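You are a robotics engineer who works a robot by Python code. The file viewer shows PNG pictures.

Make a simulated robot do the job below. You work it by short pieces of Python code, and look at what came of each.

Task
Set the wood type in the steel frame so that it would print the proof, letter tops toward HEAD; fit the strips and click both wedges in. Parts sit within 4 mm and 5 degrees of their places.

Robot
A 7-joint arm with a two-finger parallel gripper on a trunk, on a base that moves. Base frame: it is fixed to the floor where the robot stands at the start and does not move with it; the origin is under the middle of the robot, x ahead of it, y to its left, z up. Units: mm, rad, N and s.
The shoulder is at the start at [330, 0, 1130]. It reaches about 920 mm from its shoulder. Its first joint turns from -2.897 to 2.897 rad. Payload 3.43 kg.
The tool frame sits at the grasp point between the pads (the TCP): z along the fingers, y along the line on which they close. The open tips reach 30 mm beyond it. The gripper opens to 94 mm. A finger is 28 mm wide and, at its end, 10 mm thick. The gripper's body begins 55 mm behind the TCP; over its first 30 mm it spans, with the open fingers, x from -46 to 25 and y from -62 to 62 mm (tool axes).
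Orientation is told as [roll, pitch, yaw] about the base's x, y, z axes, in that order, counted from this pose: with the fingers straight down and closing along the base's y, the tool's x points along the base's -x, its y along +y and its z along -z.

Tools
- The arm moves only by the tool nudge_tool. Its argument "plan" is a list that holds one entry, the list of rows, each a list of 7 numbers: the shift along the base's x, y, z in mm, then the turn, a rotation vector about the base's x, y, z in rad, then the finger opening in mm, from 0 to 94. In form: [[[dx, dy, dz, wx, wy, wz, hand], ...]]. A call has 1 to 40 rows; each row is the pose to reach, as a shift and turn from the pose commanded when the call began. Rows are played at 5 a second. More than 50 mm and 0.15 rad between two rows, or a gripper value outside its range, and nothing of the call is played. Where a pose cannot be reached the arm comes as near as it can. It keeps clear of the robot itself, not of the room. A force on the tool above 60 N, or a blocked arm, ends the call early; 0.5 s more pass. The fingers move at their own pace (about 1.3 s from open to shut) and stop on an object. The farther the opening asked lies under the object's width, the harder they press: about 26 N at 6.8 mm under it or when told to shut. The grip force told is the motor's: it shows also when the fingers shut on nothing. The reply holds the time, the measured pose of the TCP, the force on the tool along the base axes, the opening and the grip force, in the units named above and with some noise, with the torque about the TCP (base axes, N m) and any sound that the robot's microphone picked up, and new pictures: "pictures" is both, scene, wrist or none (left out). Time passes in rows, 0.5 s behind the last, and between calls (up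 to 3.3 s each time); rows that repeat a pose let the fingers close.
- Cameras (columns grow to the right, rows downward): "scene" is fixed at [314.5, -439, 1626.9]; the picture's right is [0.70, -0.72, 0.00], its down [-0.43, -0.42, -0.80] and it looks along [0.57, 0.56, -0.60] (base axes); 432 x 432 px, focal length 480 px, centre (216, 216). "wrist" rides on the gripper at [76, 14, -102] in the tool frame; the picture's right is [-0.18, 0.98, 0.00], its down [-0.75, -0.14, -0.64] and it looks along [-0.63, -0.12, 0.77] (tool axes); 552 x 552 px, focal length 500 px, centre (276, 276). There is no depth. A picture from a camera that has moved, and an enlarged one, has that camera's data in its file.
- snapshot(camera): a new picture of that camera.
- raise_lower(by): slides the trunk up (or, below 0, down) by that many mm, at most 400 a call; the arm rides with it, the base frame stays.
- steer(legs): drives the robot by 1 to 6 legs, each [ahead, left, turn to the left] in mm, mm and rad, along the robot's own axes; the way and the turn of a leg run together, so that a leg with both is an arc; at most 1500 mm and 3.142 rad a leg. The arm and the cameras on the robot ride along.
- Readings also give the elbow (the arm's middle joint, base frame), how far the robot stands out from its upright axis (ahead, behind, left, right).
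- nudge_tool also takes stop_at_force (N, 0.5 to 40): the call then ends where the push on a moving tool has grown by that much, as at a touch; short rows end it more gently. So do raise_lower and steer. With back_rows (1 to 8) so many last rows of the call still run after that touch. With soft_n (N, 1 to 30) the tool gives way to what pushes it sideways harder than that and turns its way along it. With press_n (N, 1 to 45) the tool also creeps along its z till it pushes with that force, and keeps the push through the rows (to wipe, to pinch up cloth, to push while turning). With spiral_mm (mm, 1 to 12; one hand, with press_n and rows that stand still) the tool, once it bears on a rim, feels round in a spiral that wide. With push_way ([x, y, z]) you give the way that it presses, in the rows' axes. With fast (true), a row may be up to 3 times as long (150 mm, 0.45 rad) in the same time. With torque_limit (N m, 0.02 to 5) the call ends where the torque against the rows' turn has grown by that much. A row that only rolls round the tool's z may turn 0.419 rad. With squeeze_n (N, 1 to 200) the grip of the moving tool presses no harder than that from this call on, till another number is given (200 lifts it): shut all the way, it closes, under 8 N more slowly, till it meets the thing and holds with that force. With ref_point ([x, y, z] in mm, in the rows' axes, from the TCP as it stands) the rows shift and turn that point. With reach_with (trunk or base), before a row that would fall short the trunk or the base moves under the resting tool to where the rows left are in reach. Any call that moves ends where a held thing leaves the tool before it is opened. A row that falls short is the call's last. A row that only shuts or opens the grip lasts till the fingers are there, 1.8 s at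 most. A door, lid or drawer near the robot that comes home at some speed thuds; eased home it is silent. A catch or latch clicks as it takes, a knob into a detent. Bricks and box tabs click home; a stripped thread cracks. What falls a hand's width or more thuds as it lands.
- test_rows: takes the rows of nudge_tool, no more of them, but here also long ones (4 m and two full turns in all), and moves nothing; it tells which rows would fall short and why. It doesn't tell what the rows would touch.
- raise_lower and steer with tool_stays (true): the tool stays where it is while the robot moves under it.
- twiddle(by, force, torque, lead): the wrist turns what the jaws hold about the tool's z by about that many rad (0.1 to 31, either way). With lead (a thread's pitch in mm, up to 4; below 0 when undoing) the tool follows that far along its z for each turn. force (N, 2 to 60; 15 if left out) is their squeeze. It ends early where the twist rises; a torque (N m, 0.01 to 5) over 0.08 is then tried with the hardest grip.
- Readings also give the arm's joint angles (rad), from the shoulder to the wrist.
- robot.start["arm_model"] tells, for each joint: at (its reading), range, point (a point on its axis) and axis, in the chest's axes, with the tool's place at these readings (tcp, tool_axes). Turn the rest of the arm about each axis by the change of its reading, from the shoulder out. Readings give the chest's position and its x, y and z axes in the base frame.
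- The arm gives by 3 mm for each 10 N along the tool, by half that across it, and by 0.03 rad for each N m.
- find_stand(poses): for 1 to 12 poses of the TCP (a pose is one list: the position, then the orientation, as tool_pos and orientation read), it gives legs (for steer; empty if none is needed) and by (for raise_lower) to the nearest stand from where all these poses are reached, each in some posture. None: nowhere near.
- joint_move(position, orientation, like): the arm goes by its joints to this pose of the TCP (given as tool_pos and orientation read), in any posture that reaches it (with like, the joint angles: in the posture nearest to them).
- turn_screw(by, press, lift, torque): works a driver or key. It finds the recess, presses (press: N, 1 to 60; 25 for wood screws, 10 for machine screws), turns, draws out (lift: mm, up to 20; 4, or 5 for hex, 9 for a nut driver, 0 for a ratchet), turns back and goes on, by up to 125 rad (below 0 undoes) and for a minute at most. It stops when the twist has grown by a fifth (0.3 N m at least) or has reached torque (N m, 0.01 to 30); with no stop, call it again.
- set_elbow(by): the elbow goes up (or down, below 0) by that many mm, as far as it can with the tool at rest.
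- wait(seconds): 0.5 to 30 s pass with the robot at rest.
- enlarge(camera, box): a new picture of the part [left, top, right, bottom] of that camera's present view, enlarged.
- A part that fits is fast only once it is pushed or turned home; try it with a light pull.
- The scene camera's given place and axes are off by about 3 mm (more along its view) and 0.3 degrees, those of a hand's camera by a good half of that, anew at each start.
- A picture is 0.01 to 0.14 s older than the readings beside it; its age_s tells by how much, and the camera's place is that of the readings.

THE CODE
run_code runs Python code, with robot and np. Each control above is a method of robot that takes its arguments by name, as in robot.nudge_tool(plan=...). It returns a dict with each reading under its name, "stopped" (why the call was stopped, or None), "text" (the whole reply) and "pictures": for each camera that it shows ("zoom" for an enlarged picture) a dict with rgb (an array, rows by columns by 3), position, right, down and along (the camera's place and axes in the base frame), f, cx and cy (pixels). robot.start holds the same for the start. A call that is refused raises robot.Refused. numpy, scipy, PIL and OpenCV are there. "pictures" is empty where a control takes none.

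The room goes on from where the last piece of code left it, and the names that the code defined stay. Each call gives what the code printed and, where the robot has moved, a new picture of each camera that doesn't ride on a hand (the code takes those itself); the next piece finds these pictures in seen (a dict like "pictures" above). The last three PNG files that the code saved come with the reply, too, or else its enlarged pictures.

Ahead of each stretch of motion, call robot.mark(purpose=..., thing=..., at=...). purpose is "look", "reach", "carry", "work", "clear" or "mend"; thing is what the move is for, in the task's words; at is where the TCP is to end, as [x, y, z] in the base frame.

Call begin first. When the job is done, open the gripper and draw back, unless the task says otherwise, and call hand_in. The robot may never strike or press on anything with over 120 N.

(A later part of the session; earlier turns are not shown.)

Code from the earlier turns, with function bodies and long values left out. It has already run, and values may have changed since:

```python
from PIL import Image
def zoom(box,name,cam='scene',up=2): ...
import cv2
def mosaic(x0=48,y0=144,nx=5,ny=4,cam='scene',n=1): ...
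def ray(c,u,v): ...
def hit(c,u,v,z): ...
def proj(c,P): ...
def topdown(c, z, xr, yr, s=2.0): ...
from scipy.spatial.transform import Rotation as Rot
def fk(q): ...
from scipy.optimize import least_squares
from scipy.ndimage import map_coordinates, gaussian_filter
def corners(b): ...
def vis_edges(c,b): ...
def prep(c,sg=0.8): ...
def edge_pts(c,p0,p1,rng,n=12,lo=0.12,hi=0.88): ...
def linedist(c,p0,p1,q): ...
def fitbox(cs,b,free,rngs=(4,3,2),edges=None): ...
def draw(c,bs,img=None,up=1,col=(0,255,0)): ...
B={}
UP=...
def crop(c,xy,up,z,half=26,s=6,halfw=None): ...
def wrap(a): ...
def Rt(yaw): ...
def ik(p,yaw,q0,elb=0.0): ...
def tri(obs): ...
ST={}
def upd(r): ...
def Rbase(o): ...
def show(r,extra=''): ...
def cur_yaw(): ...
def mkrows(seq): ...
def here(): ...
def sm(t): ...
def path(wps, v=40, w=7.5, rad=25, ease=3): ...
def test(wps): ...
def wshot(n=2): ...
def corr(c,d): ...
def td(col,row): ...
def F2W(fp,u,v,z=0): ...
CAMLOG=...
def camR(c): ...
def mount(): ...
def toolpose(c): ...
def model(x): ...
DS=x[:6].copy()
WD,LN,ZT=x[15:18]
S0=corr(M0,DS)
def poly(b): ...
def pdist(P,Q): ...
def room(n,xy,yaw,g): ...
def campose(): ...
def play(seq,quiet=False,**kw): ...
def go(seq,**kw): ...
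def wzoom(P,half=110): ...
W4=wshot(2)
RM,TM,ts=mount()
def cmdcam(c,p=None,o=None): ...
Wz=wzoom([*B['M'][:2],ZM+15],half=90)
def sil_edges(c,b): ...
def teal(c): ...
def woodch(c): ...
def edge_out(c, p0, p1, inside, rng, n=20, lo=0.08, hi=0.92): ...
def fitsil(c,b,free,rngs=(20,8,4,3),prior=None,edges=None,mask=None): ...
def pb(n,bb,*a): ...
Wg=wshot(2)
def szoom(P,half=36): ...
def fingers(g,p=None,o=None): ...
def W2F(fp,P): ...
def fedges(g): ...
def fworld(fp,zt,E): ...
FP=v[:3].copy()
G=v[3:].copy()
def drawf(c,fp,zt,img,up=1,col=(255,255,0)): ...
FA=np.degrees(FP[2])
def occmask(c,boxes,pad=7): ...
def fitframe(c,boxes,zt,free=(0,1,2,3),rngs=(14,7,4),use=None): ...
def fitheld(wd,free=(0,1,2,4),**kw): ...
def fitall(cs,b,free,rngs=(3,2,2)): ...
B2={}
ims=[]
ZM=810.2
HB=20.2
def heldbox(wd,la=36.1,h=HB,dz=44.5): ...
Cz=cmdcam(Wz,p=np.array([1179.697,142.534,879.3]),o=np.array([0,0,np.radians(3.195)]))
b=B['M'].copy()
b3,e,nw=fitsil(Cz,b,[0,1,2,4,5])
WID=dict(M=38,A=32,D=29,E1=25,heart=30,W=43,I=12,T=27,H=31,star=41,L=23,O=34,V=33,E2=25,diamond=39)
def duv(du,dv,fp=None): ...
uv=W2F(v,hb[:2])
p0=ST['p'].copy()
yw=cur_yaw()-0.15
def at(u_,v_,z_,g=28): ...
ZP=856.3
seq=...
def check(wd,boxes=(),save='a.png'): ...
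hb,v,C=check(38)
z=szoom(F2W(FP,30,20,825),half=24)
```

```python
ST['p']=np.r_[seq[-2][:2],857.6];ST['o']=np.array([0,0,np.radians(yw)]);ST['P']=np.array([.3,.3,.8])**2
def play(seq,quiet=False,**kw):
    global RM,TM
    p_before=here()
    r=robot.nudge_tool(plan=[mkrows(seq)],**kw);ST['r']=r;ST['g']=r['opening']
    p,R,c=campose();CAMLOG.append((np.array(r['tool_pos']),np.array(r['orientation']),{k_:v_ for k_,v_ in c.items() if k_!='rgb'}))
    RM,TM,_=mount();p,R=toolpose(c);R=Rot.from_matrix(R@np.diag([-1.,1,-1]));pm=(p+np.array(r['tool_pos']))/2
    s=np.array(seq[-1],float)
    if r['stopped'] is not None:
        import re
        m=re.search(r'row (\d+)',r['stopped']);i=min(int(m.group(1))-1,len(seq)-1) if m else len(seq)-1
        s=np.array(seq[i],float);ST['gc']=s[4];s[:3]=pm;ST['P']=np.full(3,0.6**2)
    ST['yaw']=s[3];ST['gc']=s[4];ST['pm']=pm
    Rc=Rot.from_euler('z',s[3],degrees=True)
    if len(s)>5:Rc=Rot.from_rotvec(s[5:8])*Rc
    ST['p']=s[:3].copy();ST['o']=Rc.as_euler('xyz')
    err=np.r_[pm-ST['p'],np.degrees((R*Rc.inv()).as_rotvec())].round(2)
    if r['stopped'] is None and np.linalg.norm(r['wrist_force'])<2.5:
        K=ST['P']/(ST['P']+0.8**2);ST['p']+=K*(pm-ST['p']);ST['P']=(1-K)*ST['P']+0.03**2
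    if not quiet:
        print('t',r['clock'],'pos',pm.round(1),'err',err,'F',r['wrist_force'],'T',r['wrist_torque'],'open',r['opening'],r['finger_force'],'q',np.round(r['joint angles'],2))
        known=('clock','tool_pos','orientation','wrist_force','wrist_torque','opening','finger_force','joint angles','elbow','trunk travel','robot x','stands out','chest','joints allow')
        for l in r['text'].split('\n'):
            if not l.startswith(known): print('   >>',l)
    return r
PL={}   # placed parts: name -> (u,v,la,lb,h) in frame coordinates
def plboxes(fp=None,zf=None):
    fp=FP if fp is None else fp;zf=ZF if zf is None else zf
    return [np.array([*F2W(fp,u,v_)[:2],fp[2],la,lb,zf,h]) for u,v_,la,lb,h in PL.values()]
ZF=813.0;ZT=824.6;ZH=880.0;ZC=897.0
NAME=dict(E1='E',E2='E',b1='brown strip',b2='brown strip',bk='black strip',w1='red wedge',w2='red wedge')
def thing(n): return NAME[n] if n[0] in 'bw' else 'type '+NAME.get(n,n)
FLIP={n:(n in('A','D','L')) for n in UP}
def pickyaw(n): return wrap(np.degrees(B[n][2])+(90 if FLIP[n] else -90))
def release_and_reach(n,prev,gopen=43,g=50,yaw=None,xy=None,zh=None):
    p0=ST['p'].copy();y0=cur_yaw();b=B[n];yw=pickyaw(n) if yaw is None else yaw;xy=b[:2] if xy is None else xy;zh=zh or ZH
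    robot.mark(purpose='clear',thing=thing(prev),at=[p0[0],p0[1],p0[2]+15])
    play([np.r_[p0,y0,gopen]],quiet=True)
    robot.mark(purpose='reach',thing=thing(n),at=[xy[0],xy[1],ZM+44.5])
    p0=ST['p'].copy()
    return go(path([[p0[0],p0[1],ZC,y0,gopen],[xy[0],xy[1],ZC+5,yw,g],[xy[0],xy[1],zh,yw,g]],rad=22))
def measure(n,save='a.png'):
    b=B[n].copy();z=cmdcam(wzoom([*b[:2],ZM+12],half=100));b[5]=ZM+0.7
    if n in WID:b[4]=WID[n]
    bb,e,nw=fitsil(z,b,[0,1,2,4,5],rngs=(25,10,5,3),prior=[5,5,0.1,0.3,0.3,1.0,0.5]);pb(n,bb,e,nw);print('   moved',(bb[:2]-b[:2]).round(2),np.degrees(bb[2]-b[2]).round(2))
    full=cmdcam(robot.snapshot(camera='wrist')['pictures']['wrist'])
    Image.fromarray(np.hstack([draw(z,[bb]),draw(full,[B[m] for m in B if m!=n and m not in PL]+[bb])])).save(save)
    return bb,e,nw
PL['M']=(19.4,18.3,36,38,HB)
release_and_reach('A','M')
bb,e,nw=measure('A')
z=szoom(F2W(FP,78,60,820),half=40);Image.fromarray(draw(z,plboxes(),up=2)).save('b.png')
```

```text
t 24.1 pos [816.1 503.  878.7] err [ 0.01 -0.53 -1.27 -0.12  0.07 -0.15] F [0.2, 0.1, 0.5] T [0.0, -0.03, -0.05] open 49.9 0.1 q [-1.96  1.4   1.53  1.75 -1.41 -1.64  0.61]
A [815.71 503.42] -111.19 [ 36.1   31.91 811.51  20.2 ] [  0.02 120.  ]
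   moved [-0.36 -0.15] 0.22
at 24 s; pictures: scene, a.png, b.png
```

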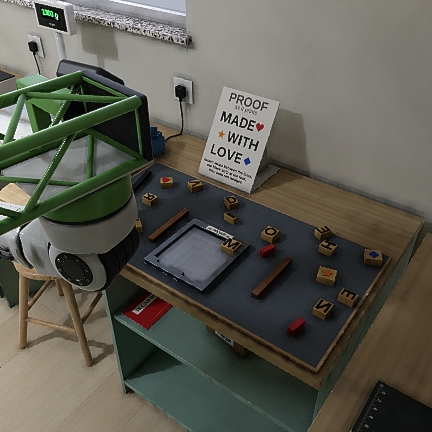

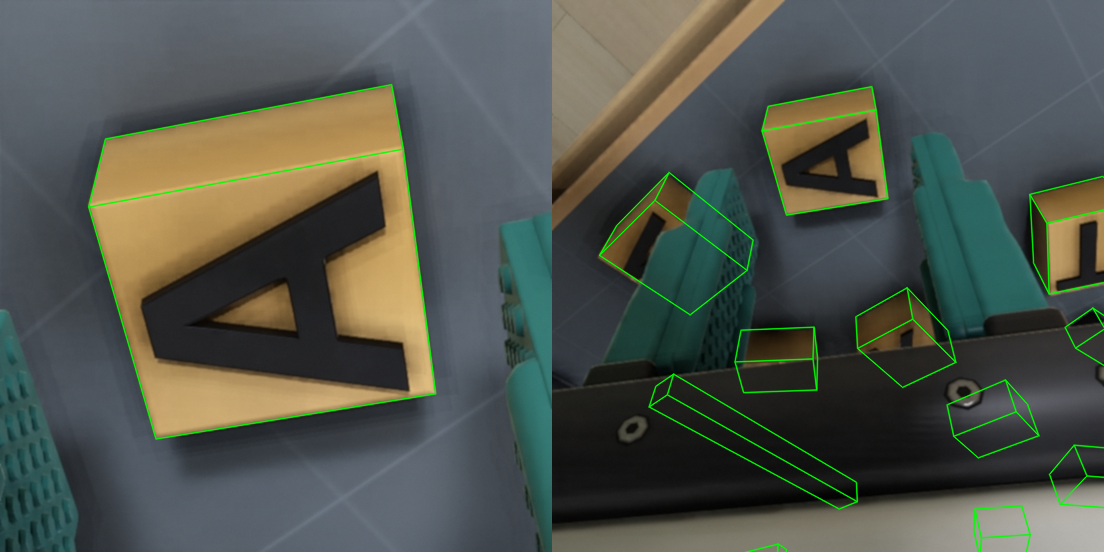

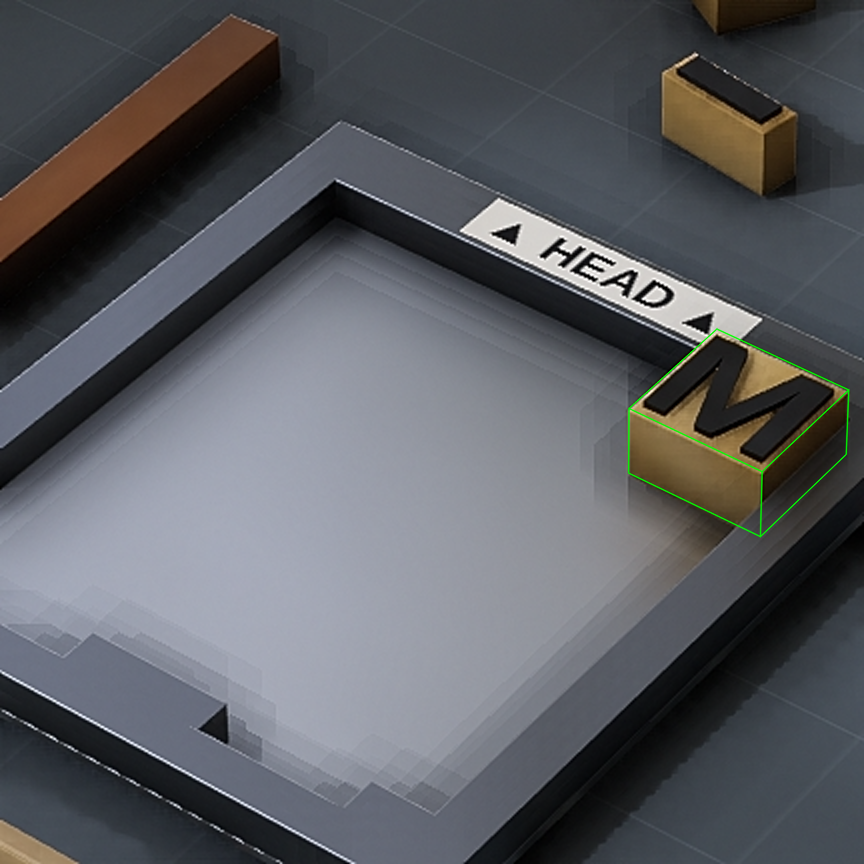

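```python
def grip(n,bb,dz=44.0,off=0.0,gpre=43,gshut=28,yaw=None,sq=20):
    B[n]=bb.copy();yw=pickyaw(n) if yaw is None else yaw;zg=bb[5]+dz
    xy=bb[:2]+off*np.array([np.cos(np.radians(yw)),np.sin(np.radians(yw))])
    robot.mark(purpose='reach',thing=thing(n),at=[xy[0],xy[1],zg])
    seq=path([[xy[0],xy[1],zg+10,yw,gpre+3],[xy[0],xy[1],zg,yw,gpre]],v=24,ease=2)
    seq+=[np.array([xy[0],xy[1],zg,yw,gshut])]
    return go(seq,squeeze_n=sq)
def carry(n,u,v_,yaw,z=883.5,zc=None):
    zc=zc or ZC;t=F2W(FP,u,v_);p0=ST['p'].copy();y0=cur_yaw();g=ST['gc']
    robot.mark(purpose='carry',thing=thing(n),at=[t[0],t[1],857.5])
    return go(path([[p0[0],p0[1],zc,y0,g],[t[0],t[1],zc+5,yaw,g],[t[0],t[1],z,yaw,g]],rad=20))
def check(wd,save='a.png',**kw):
    C=cmdcam(wshot(2));hb,e,nw,z=fitheld(wd,free=(0,1,2,5),**kw)
    v,info=fitframe(C,[hb]+plboxes(),ZT)
    print('held in tool',(Rbase(ST['o']).inv().apply([*(hb[:2]-ST['p'][:2]),hb[5]-ST['p'][2]])).round(2),'e',round(e,2),round(nw),'| frame d',(v[:2]-FP[:2]).round(2),np.degrees(v[2]-FP[2]).round(2),v[3].round(2),info)
    print('centre in frame',W2F(v,hb[:2]).round(2),'yaw',round(wrap(np.degrees(hb[2]-v[2])*2)/2,2),'bottom over floor',round(hb[5]-v[3]+11.5,2))
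    img=drawf(C,v[:3],v[3],C['rgb'].copy());draw(C,plboxes(v[:3],v[3]-11.5),img=img,col=(0,200,255))
    Image.fromarray(draw(C,[hb],img=img)).save(save)
    return hb,v,C
r=grip('A',bb)
assert 33<r['opening']<37
carry('A',38.4+16+2,19.7,FA+90)
hb,v,C=check(32)
```

```text
t 26.3 pos [815.7 503.7 853.8] err [-0.    0.3  -1.7   0.01  0.21  0.08] F [-0.2, -0.3, 1.3] T [0.02, 0.05, 0.01] open 35.1 17.9 q [-1.97  1.36  1.56  1.74 -1.37 -1.62  0.61]
t 30.8 pos [1000.9  214.2  882.6] err [-1.25 -1.68 -0.9   0.06  0.24 -0.12] F [0.1, -0.1, 0.3] T [-0.04, 0.0, 0.02] open 35.1 17.9 q [-1.22  1.36  1.5   1.88 -1.39 -1.7  -2.34]
held in tool [  1.13  -0.03 -44.43] e 0.24 74 | frame d [-0.52 -0.29] -0.22 824.07 {0: (24, 0.2), 3: (31, -0.3), 16: (9, -1.8), 17: (9, -0.3), 18: (10, 0.1), 19: (5, -0.0)}
centre in frame [57.54 19.47] yaw 0.35 bottom over floor 26.32
at 31 s; pictures: scene, a.png
```

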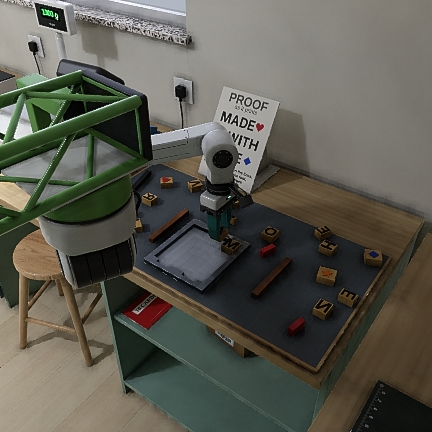

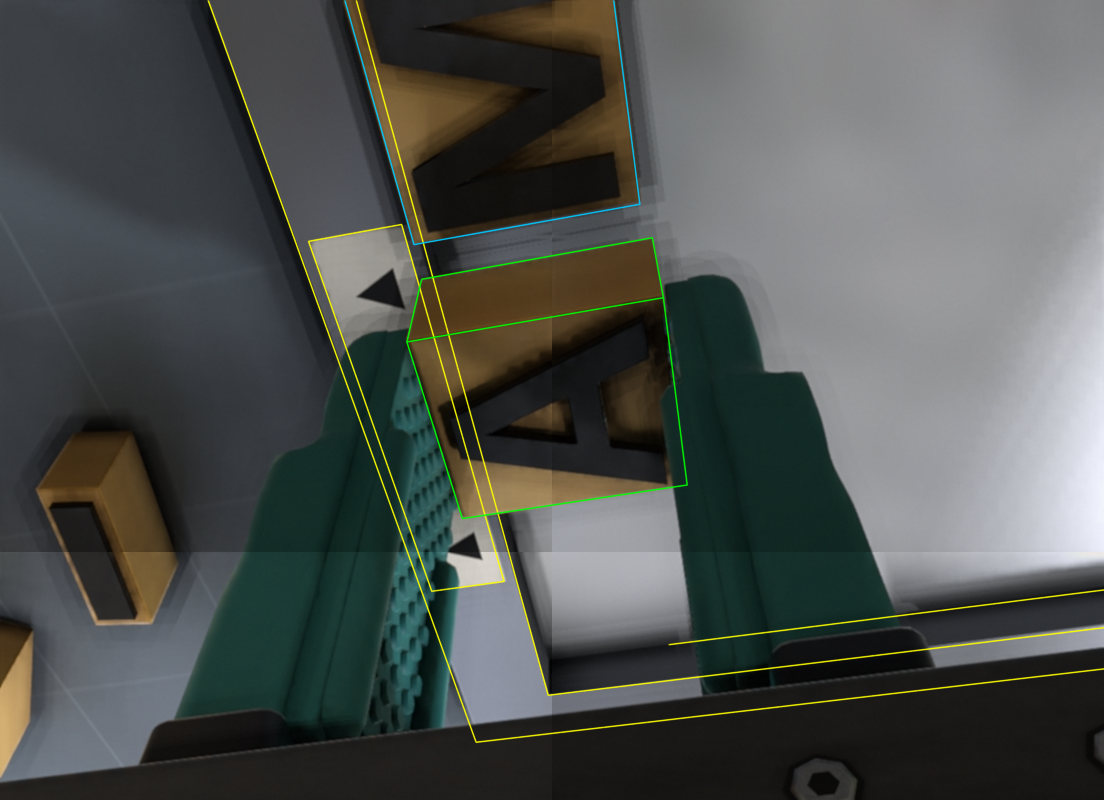

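```python
for cc,p_,y_ in ((W4,[1179.697,142.534,879.3],3.195),(Wg,[1178.47,144.0,855.3],3.55)):
    c_=cmdcam(cc,p=np.array(p_),o=np.array([0,0,np.radians(y_)]))
    for n in ('O','E1'):
        b=B[n].copy();b[5]=811.3;b3,e,nw=fitsil(c_,b,[0,1],rngs=(14,8,4));pb(n,b3,e,nw)
def place(n,hb,v,ut,vt,mu=2.0,mv=1.5,zp=None,stop=6,turn=True):
    uv=W2F(v,hb[:2]);p0=ST['p'].copy();g=ST['gc'];yw=cur_yaw()-(0.6*wrap(np.degrees(hb[2]-v[2])*2)/2 if turn else 0)
    zp=p0[2]-(hb[5]-(v[3]-11.5))+0.5 if zp is None else zp
    def at(du,dv,z_):
        p=p0+duv(ut+du-uv[0],vt+dv-uv[1]);return np.array([p[0],p[1],z_,yw,g])
    zs=np.linspace(p0[2],zp+4.5,int(np.ceil((p0[2]-zp-4.5)/4.8))+1)[1:]
    seq=[at(mu,mv,z_) for z_ in zs]+[at(mu*0.9,mv*0.9,zp+1.8),at(mu*0.6,mv*0.6,zp+0.5),at(mu*0.25,mv*0.25,zp),at(0,0,zp)]
    robot.mark(purpose='carry',thing=thing(n),at=list(seq[-1][:3]));print('zp',round(zp,2))
    return go(seq,stop_at_force=stop)
place('A',hb,v,38.4+16,18.3)
hb,v,C=check(32)
```

```text
O [1118.88  141.31] 7.28 [ 36.1   33.95 811.3   20.2 ] [0.06 6.78]
E1 [1218.87   45.45] -16.89 [ 36.1  25.  811.3  20.2] [ 0.23 73.63]
O [1118.07  140.59] 7.28 [ 36.1   33.95 811.3   20.2 ] [ 0.05 32.  ]
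E1 [1220.16   44.89] -16.89 [ 36.1  25.  811.3  20.2] [ 0.04 55.83]
zp 857.5
t 32.8 pos [1002.8  212.   857. ] err [-0.86 -0.74 -0.52  0.17  0.09  0.08] F [-0.5, 0.5, 1.4] T [-0.01, -0.01, 0.03] open 35.1 17.6 q [-1.22  1.33  1.55  1.87 -1.35 -1.66 -2.34]
held in tool [ -3.97   0.51 -37.64] e 0.02 45 | frame d [0.78 0.87] -0.09 819.67 {0: (18, 0.1), 3: (34, 0.0), 16: (19, -2.1), 17: (6, 0.1), 18: (10, -0.0)}
centre in frame [48.31 20.24] yaw 0.25 bottom over floor 11.6
at 33 s; pictures: scene, a.png
```

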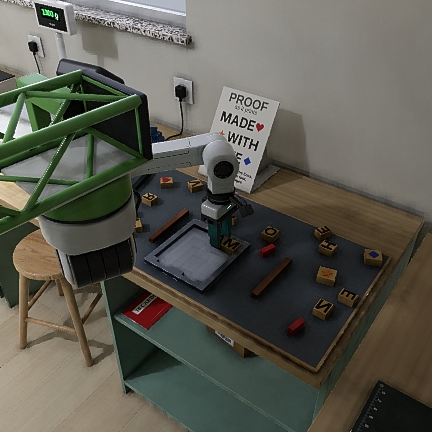

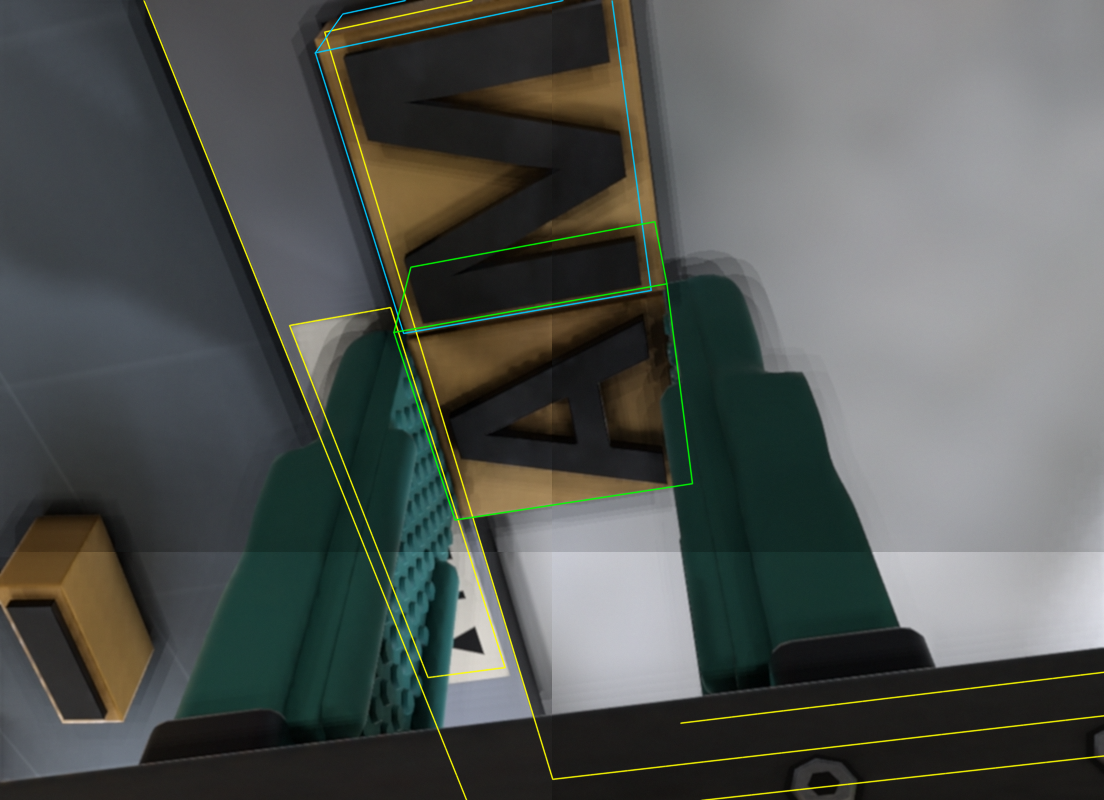

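```python
PL['A']=(54.6,18.3,36,32,HB)
def frameview(z=None,save='b.png',s=5):
    Mz=mosaic(138,208,2,2);Sz=corr(Mz,DS);c0=F2W(FP,78,82)
    im=crop(Sz,c0[:2],FA,833.2 if z is None else z,half=104,s=s,halfw=100)
    for u,v_,la,lb,h in PL.values():
        if h>15 or z is not None:
            a=((100+78-u-lb/2)*s,(104-82+v_-la/2)*s);b=((100+78-u+lb/2)*s,(104-82+v_+la/2)*s)
            for q in (a,b,(a[0],b[1]),(b[0],a[1])): cv2.circle(im,(int(q[0]),int(q[1])),2,(0,255,0),-1)
    cv2.rectangle(im,(int(22*s),int(22*s)),(int(178*s),int((22+161.8)*s)),(255,255,0),1)
    Image.fromarray(im).save(save);return Sz
def fitplaced(Sz,n,edges=((4,5),(5,6),(4,7),(6,7),(1,5))):
    u,v_,la,lb,h=PL[n];b=np.array([*F2W(FP,u,v_)[:2],FP[2],la,lb,ZF,h])
    bb,e=fitbox([Sz],b,[0,1,2],rngs=(3,2,2),edges=list(edges));q=W2F(FP,bb[:2])
    return q[0],q[1],np.degrees(bb[2]-FP[2])
release_and_reach('D','A')
bb,e,nw=measure('D')
Sz=frameview()
for n in PL: print(n,np.round(fitplaced(Sz,n),2))
```

```text
t 38.6 pos [1152.8  312.4  879.1] err [-0.83 -0.19 -0.86 -0.   -0.18  0.18] F [0.3, 0.8, -0.9] T [-0.02, -0.01, 0.02] open 49.4 0.0 q [-0.98  1.42  1.45  1.15 -1.38 -1.61  0.25]
D [1152.76  312.93] -112.93 [ 36.1   28.94 810.41  20.2 ] [  0.05 120.  ]
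   moved [-0.89  0.3 ] 0.1
M [19.05 18.83  0.65]
A [54.81 18.61  1.25]
at 39 s; pictures: scene, a.png, b.png
```

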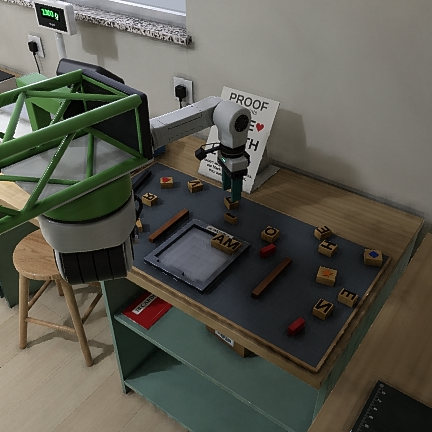

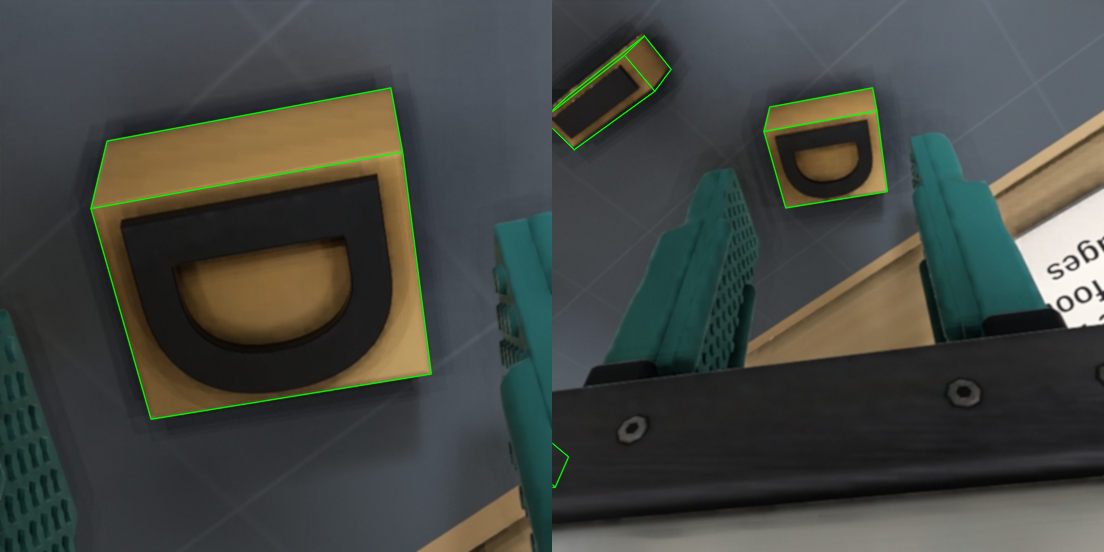

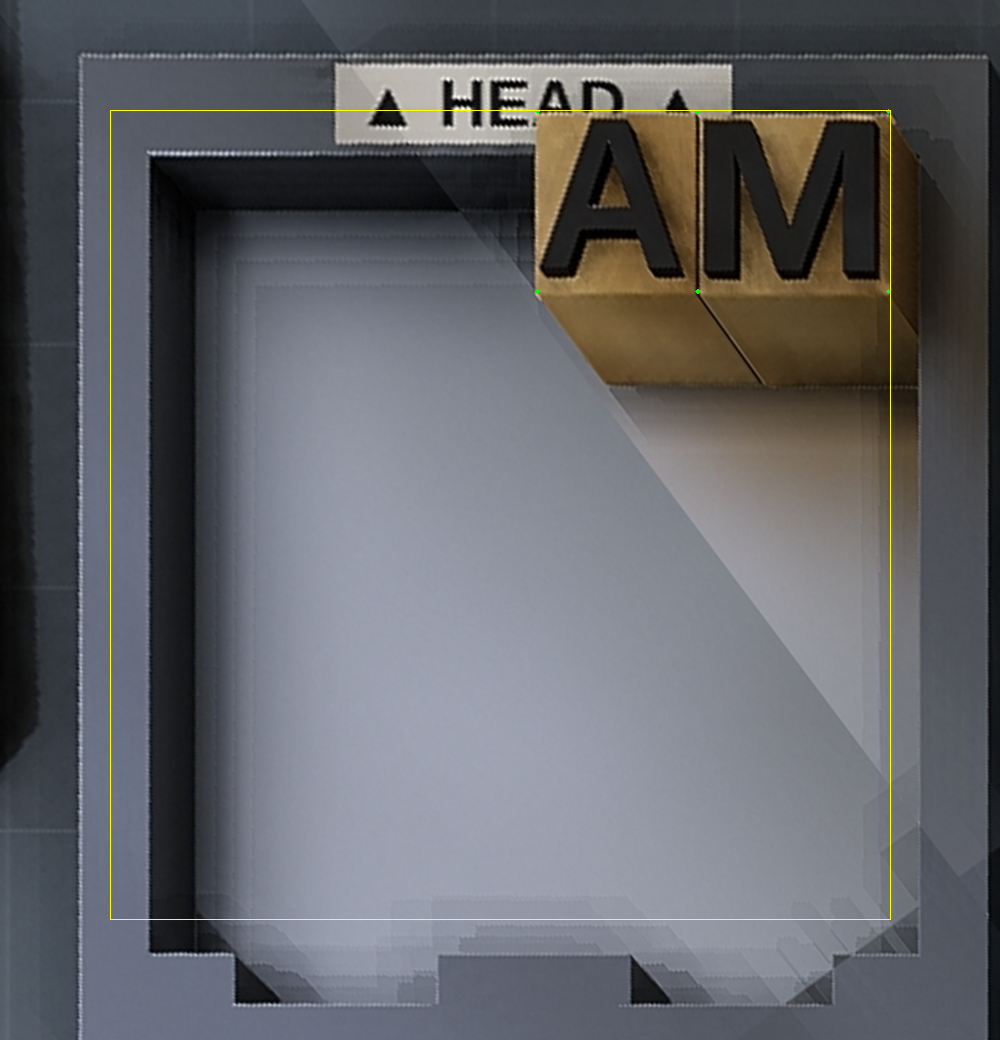

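```python
ZFS=812.1
def fitplaced(Sz,n,edges=((4,5),(5,6),(4,7),(6,7),(1,5))):
    u,v_,la,lb,h=PL[n];b=np.array([*F2W(FP,u,v_)[:2],FP[2],la,lb,ZFS,h])
    bb,e=fitbox([Sz],b,[0,1,2],rngs=(3,2,2),edges=list(edges));q=W2F(FP,bb[:2])
    return q[0],q[1],np.degrees(bb[2]-FP[2])
for n in PL: print(n,np.round(fitplaced(Sz,n),2))
def check(wd,save='a.png',extra=(),**kw):
    C=cmdcam(wshot(2));hb,e,nw,z=fitheld(wd,free=(0,1,2,5),**kw)
    v,info=fitframe(C,[hb]+plboxes()+list(extra),824.2,free=(0,1,2))
    ST['inh']=Rbase(ST['o']).inv().apply([*(hb[:2]-ST['p'][:2]),hb[5]-ST['p'][2]])
    print('held in tool',ST['inh'].round(2),'e',round(e,2),round(nw),'| frame d',(v[:2]-FP[:2]).round(2),np.degrees(v[2]-FP[2]).round(2),v[3].round(2),info)
    print('centre in frame',W2F(v,hb[:2]).round(2),'yaw',round(wrap(np.degrees(hb[2]-v[2])*2)/2,2),'bottom over floor',round(hb[5]-v[3]+11.5,2))
    img=drawf(C,v[:3],v[3],C['rgb'].copy());draw(C,plboxes(v[:3],v[3]-11.5),img=img,col=(0,200,255))
    Image.fromarray(draw(C,[hb],img=img)).save(save)
    return hb,v,C
r=grip('D',bb,dz=44.3,off=0.8)
assert 33<r['opening']<37
carry('D',70.8+14.5+2,19.7,FA+90)
hb,v,C=check(29)
```

```text
M [19.44 18.11 -0.23]
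A [55.34 17.87  1.66]
t 40.6 pos [1152.4  312.8  854.3] err [-1.06  0.2  -0.37 -0.23  0.01  0.05] F [-0.1, -0.4, 0.9] T [0.03, -0.01, -0.01] open 35.1 17.2 q [-0.98  1.38  1.46  1.14 -1.36 -1.58  0.26]
t 45.1 pos [998.  247.4 883. ] err [ 0.04  0.9  -0.5   0.17 -0.1  -0.08] F [0.1, -0.3, 0.2] T [0.01, 0.01, 0.02] open 35.1 17.6 q [-1.29  1.38  1.52  1.87 -1.4  -1.68 -2.26]
held in tool [  0.78  -0.03 -44.96] e 0.24 69 | frame d [ 1.77 -2.56] 0.31 824.2 {0: (12, -4.0), 1: (39, -0.7), 3: (32, -3.5), 5: (48, 0.4), 16: (13, 3.1), 17: (28, 0.1), 18: (9, -0.4)}
centre in frame [91.03 20.56] yaw -0.46 bottom over floor 25.79
at 45 s; pictures: scene, a.png
```

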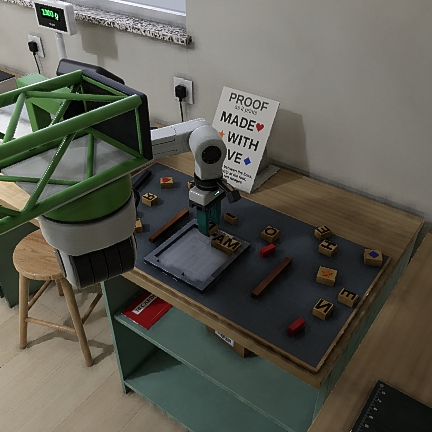

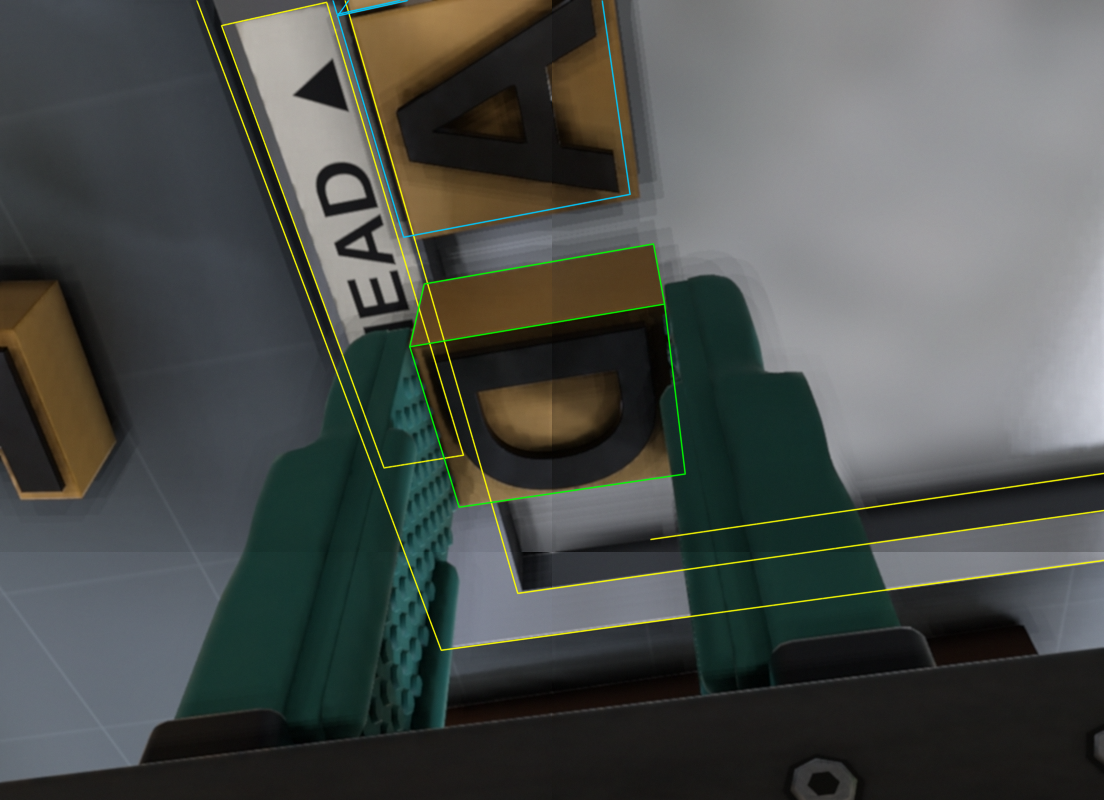

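```python
def fitframe2(c,boxes,zt=824.2,R=4.0):
    occ=occmask(c,boxes,pad=5);g=prep(c,1.0);H_,W_=occ.shape
    im=c['rgb'].astype(np.float32);warm=gaussian_filter(im[...,0]-im[...,2],1.0);lum=g.mean(0)
    pb_=plboxes(FP,zt-11.5);occ2=occmask(c,list(boxes)+pb_,pad=5)
    S=[] # point, inward helper, kind
    Ew=fworld(FP,zt,fedges(G)[:20]);lc=Ew[16:20].reshape(-1,3).mean(0)
    for i,(a,b) in enumerate(Ew):
        for t in np.linspace(0.04,0.96,int(np.linalg.norm(a-b)/2)+2): S.append((a+(b-a)*t,b-a,lc,1 if i>=16 else 0,occ2))
    for j,bx in enumerate(pb_):
        if list(PL)[j]=='bk':continue
        K=corners(bx);oc=occmask(c,list(boxes)+[q for m,q in enumerate(pb_) if m!=j],pad=3)
        for (i0,i1) in sil_edges(c,bx):
            if i0<4 or i1<4: continue
            for t in np.linspace(0.1,0.9,int(np.linalg.norm(K[i0]-K[i1])/2)+2): S.append((K[i0]+(K[i1]-K[i0])*t,K[i1]-K[i0],K[4:].mean(0),2,oc))
    P=[];N=[];kind=[]
    for p,d,ins,kd,oc in S:
        if (p-c['position'])@c['along']<20: continue
        q=proj(c,p)
        if not(8<q[0]<W_-8 and 8<q[1]<H_-8) or oc[int(q[1]),int(q[0])]:continue
        t=proj(c,p+d*1e-3)-q;t/=np.linalg.norm(t);nn=np.array([-t[1],t[0]])
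        if nn@(proj(c,ins)-q)<0:nn=-nn
        P.append(p);N.append(nn);kind.append(kd)
    P=np.array(P);N=np.array(N);kind=np.array(kind);ctr=np.r_[ST['p'][:2],0]
    def smp(I,q): return map_coordinates(I,[q[:,1]-0.5,q[:,0]-0.5],order=1,mode='nearest')
    def score(d):
        Q=Rot.from_euler('z',d[2]/100).apply(P-ctr)+ctr+[d[0],d[1],0];q=proj(c,Q)
        dl=smp(lum,q+1.5*N)-smp(lum,q-1.5*N);dw_=smp(warm,q+1.5*N)-smp(warm,q-1.5*N)
        return np.sum(np.where(kind==0,np.tanh(np.abs(dl)/0.8),np.where(kind==1,2*np.tanh(dl/2.0),np.tanh(dw_/20))))
    gs=np.arange(-R,R+.01,0.25);best=max(((score((a,b,y)),a,b,y) for a in gs for b in gs for y in(-0.4,0,0.4)))
    from scipy.optimize import minimize
    d=minimize(lambda d:-score(d)+(d[2]/0.3)**2,best[1:],method='Nelder-Mead',options=dict(initial_simplex=np.array(best[1:])+0.15*np.vstack([np.zeros(3),np.eye(3)]))).x
    o=Rot.from_euler('z',d[2]/100).apply(np.r_[FP[:2],0]-ctr)+ctr+[d[0],d[1],0]
    return np.array([o[0],o[1],FP[2]+d[2]/100,zt]),dict(d=d.round(2).tolist(),score=round(score(d)/len(P),2),n=np.bincount(kind).tolist())
def check(wd,save='a.png',extra=(),**kw):
    C=cmdcam(wshot(2));hb,e,nw,z=fitheld(wd,free=(0,1,2,5),**kw)
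    v,info=fitframe2(C,[hb]+list(extra))
    ST['inh']=Rbase(ST['o']).inv().apply([*(hb[:2]-ST['p'][:2]),hb[5]-ST['p'][2]])
    print('held in tool',ST['inh'].round(2),'e',round(e,2),round(nw),'| frame',info)
    print('centre in frame',W2F(v,hb[:2]).round(2),'yaw',round(wrap(np.degrees(hb[2]-v[2])*2)/2,2),'bottom over floor',round(hb[5]-v[3]+11.5,2))
    img=drawf(C,v[:3],v[3],C['rgb'].copy());draw(C,plboxes(v[:3],v[3]-11.5),img=img,col=(0,200,255))
    Image.fromarray(draw(C,[hb],img=img)).save(save)
    return hb,v,C
PL['M']=(19.4,18.1,36,38,HB);PL['A']=(55.0,18.1,36,32,HB)
hb,v,C=check(29)
```

```text
held in tool [  0.78  -0.03 -44.96] e 0.22 70 | frame {'d': [-0.52, -2.82, 0.23], 'score': np.float32(1.04), 'n': [130, 39, 54]}
centre in frame [90.86 18.74] yaw -0.27 bottom over floor 25.79
at 45 s; pictures: a.png
```

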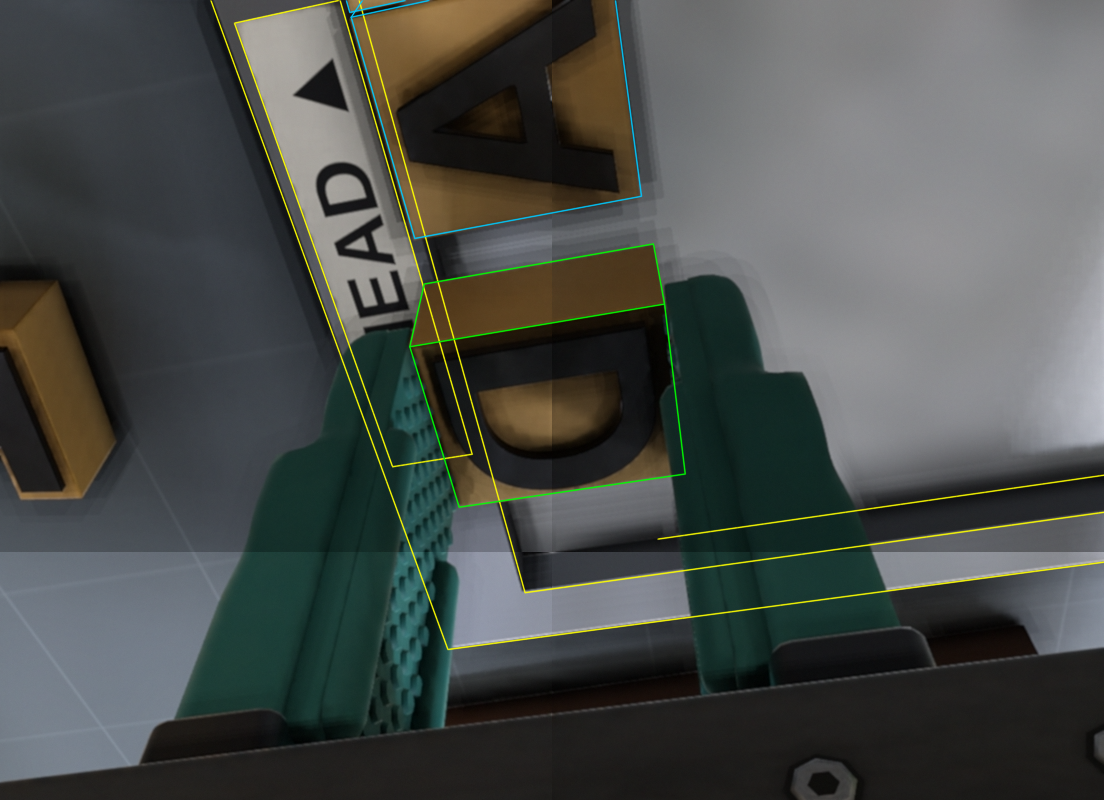

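```python
def place(n,hb,v,ut,vt,mu=2.0,mv=1.5,zp=None,stop=6,turn=True,relax=0.6):
    uv=W2F(v,hb[:2]);p0=ST['p'].copy();g=ST['gc'];yw=cur_yaw()-(0.6*wrap(np.degrees(hb[2]-v[2])*2)/2 if turn else 0)
    zp=ZF-ST['inh'][2]+0.1 if zp is None else zp
    p0[:2]+=relax*(ST['pm']-ST['p'])[:2]
    def at(du,dv,z_):
        p=p0+duv(ut+du-uv[0],vt+dv-uv[1]);return np.array([p[0],p[1],z_,yw,g])
    zs=np.linspace(p0[2],zp+4.5,int(np.ceil((p0[2]-zp-4.5)/4.8))+1)[1:]
    seq=[at(mu,mv,z_) for z_ in zs]+[at(mu*0.9,mv*0.9,zp+1.8),at(mu*0.6,mv*0.6,zp+0.5),at(mu*0.25,mv*0.25,zp),at(0,0,zp)]
    robot.mark(purpose='carry',thing=thing(n),at=list(seq[-1][:3]));print('zp',round(zp,2))
    return go(seq,stop_at_force=stop)
def after(n,save='a.png'):
    C=cmdcam(wshot(2));hb=heldbox(WID[n]);hb[:2]+=Rbase(ST['o']).apply([*ST['inh'][:2],0])[:2];hb[5]=ST['p'][2]+ST['inh'][2]
    v,info=fitframe2(C,[hb]);q=W2F(v,hb[:2]);print('now in frame',q.round(2),info)
    img=drawf(C,v[:3],v[3],C['rgb'].copy());draw(C,plboxes(v[:3],v[3]-11.5),img=img,col=(0,200,255))
    Image.fromarray(draw(C,[hb],img=img)).save(save);return q
place('D',hb,v,71+14.5-0.2,18.3)
q=after('D')
```

```text
zp 858.06
t 47.1 pos [998.  241.7 858. ] err [-1.21  0.14 -0.09  0.11 -0.01  0.04] F [0.2, 0.9, 0.6] T [0.05, 0.0, 0.01] open 35.1 17.8 q [-1.28  1.34  1.55  1.86 -1.35 -1.66 -2.27]
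now in frame [85.46 18.78] {'d': [-0.1, -2.4, -0.25], 'score': np.float32(1.05), 'n': [52, 35, 34]}
at 47 s; pictures: scene, a.png
```

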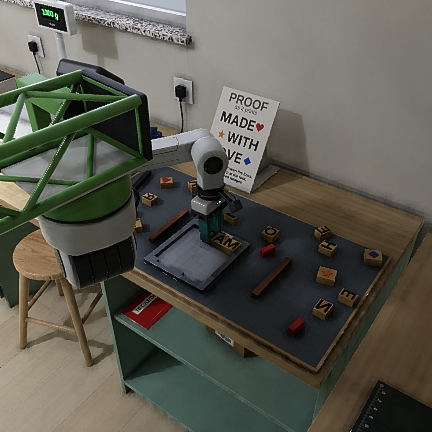

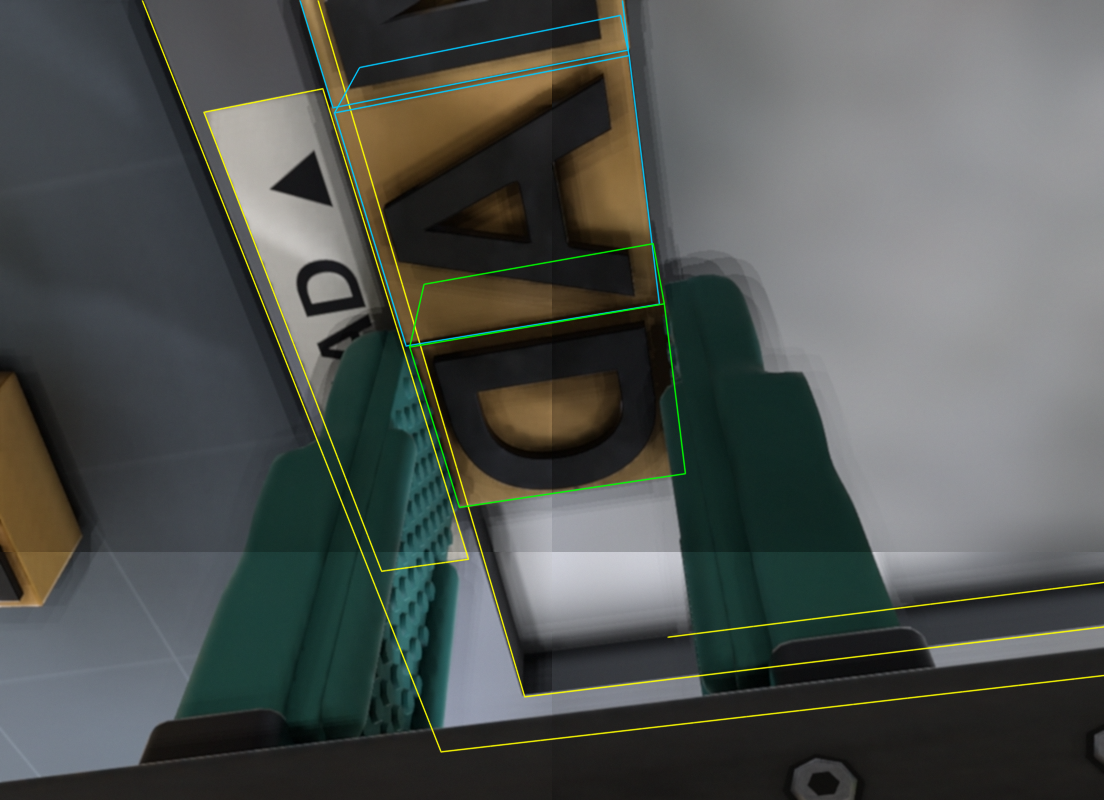

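```python
PL['A']=(54.6,18.1,36,32,HB);PL['D']=(85.3,18.6,36,29,HB)
def frameview(z=None,save='b.png',s=4.5):
    Mz=mosaic(138,208,2,2);Sz=corr(Mz,DS);c0=F2W(FP,78,82)
    im=crop(Sz,c0[:2],FA,ZFS+HB if z is None else z,half=104,s=s,halfw=100)
    for u,v_,la,lb,h in PL.values():
        if h>15 or z is not None:
            a=((100+78-u-lb/2)*s,(104-82+v_-la/2)*s);b=((100+78-u+lb/2)*s,(104-82+v_+la/2)*s)
            for q in (a,b,(a[0],b[1]),(b[0],a[1])): cv2.circle(im,(int(q[0]),int(q[1])),2,(0,255,0),-1)
    cv2.rectangle(im,(int(22*s),int(22*s)),(int(178*s),int((22+161.8)*s)),(255,255,0),1)
    Image.fromarray(im).save(save);return Sz
release_and_reach('E2','D')
bb,e,nw=measure('E2')
Sz=frameview()
for n in PL: print(n,np.round(fitplaced(Sz,n),2))
```

```text
t 52.3 pos [1065.1 -127.1  880.9] err [ 0.04  0.62  0.95  0.18 -0.12  0.06] F [-0.8, 0.7, -0.5] T [-0.02, 0.0, -0.03] open 50.1 0.0 q [-0.32  1.43  1.52  1.49 -1.43 -1.61 -1.27]
E2 [1063.86 -128.32] 96.86 [ 36.1   24.85 809.73  20.2 ] [  0.23 120.  ]
   moved [-1.24 -0.66] 0.22
M [19.24 18.44 -0.58]
A [54.91 17.86 -0.63]
D [85.61 18.9  -1.57]
at 52 s; pictures: scene, a.png, b.png
```

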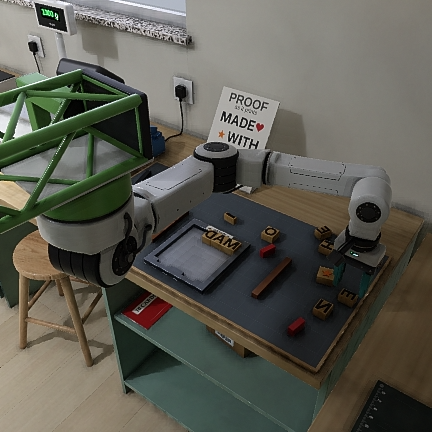

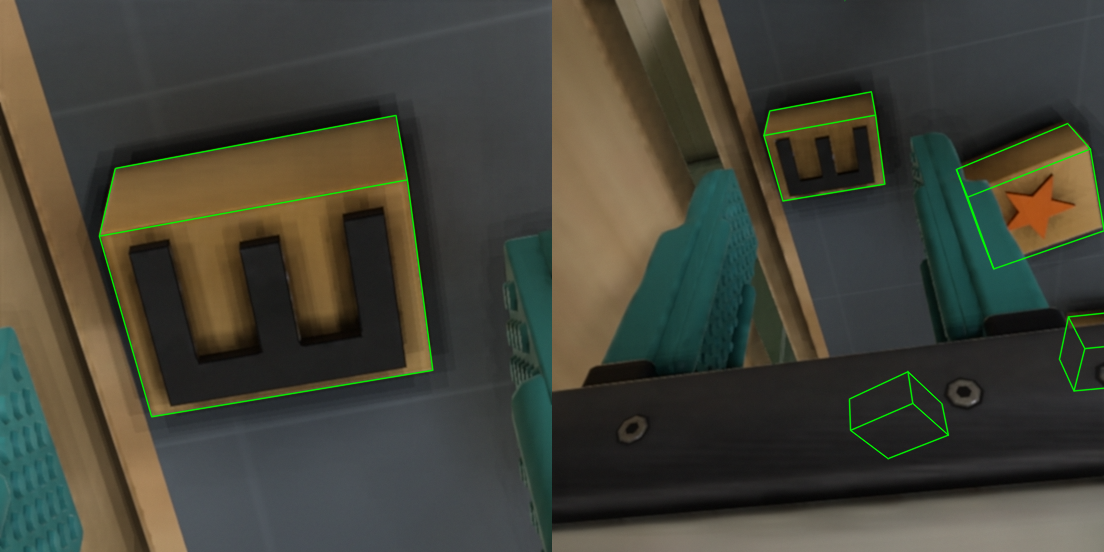

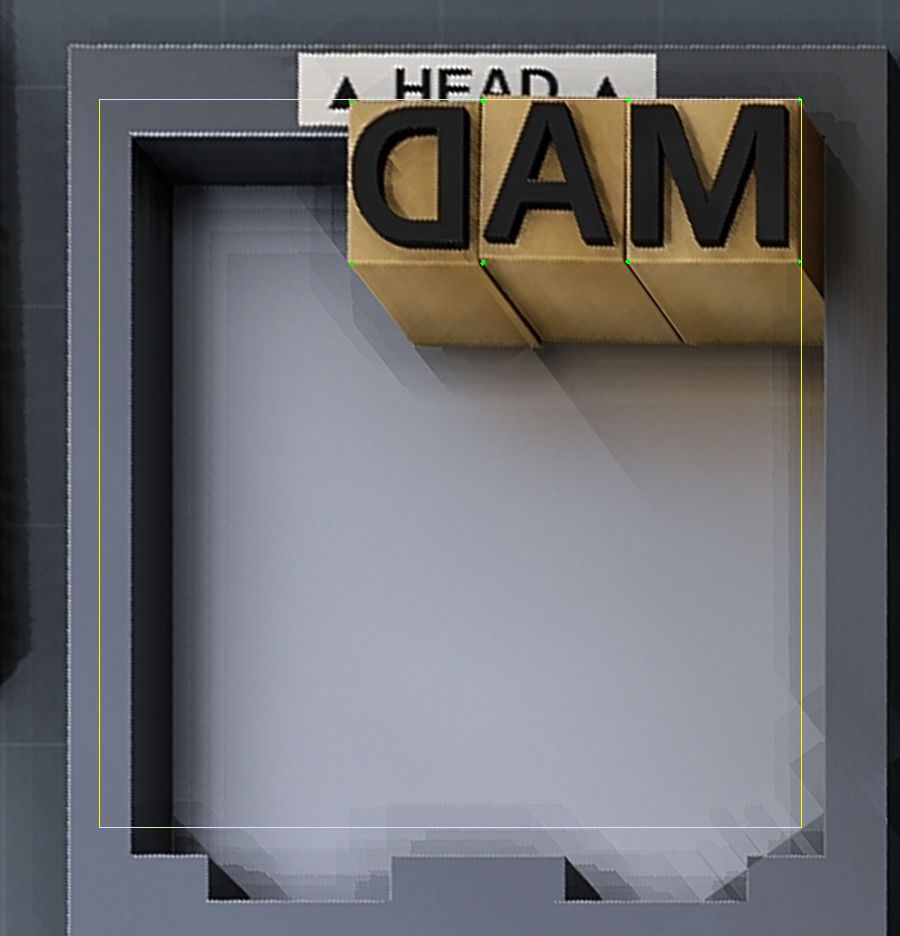

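```python
PL['D']=(85.5,18.6,36,29,HB)
def dzg(bb,d=44.4): return 0.5*(810.5-bb[5])+d
r=grip('E2',bb,dz=dzg(bb),off=-1.0)
assert 33<r['opening']<37
carry('E2',100+12.5+2+2,19.7,FA-90)
hb,v,C=check(25)
```

```text
t 54.7 pos [1062.4 -126.9  854.8] err [-0.49  1.51  0.32 -0.   -0.08 -0.13] F [0.1, -0.2, 0.0] T [-0.01, -0.02, 0.0] open 35.2 17.9 q [-0.32  1.39  1.55  1.49 -1.39 -1.58 -1.27]
t 58.6 pos [994.8 276.6 884. ] err [ 0.86  1.21  0.48 -0.24  0.09 -0.06] F [0.3, -0.8, -1.3] T [-0.02, -0.01, -0.02] open 35.2 17.5 q [-1.34  1.41  1.54  1.83 -1.42 -1.64  0.96]
held in tool [  1.26   0.06 -44.74] e 0.04 48 | frame {'d': [-1.4, -0.98, 0.03], 'score': np.float32(0.97), 'n': [121, 17, 22]}
centre in frame [116.07  18.07] yaw -0.06 bottom over floor 26.1
at 59 s; pictures: scene, a.png
```

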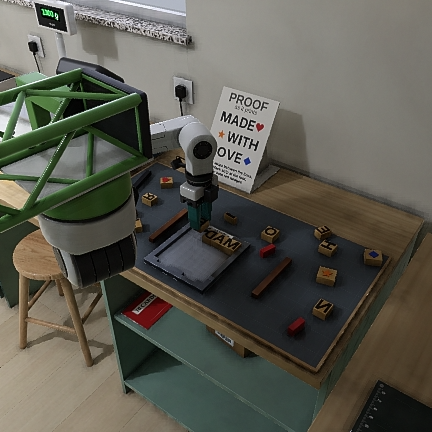

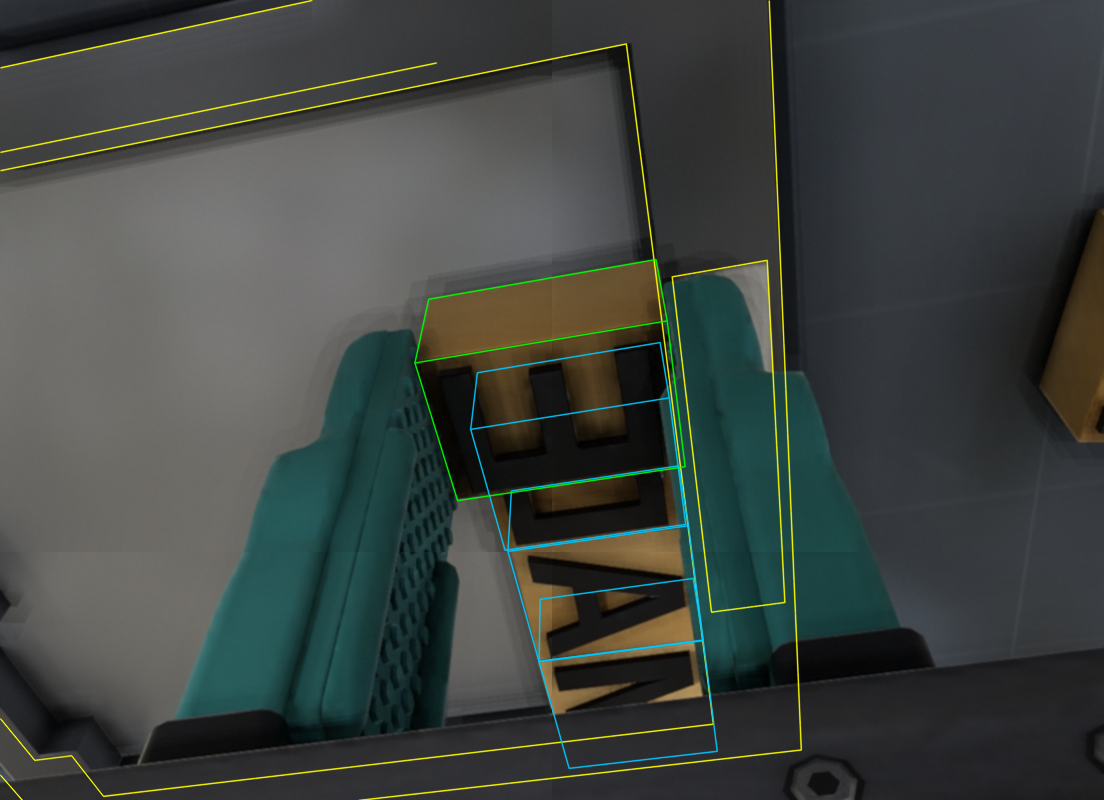

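```python
place('E2',hb,v,111.8,18.3,mu=2.8)
q=after('E2')
```

```text
zp 857.84
t 60.7 pos [996.1 272.3 857.7] err [ 1.27  0.45 -0.13 -0.34  0.14  0.01] F [0.7, 0.0, -0.5] T [-0.02, -0.02, 0.01] open 35.2 18.0 q [-1.34  1.38  1.59  1.82 -1.39 -1.6   0.96]
now in frame [112.34  17.96] {'d': [-1.1, -0.85, 0.03], 'score': np.float32(0.94), 'n': [103, 8, 18]}
at 61 s; pictures: scene, a.png
```

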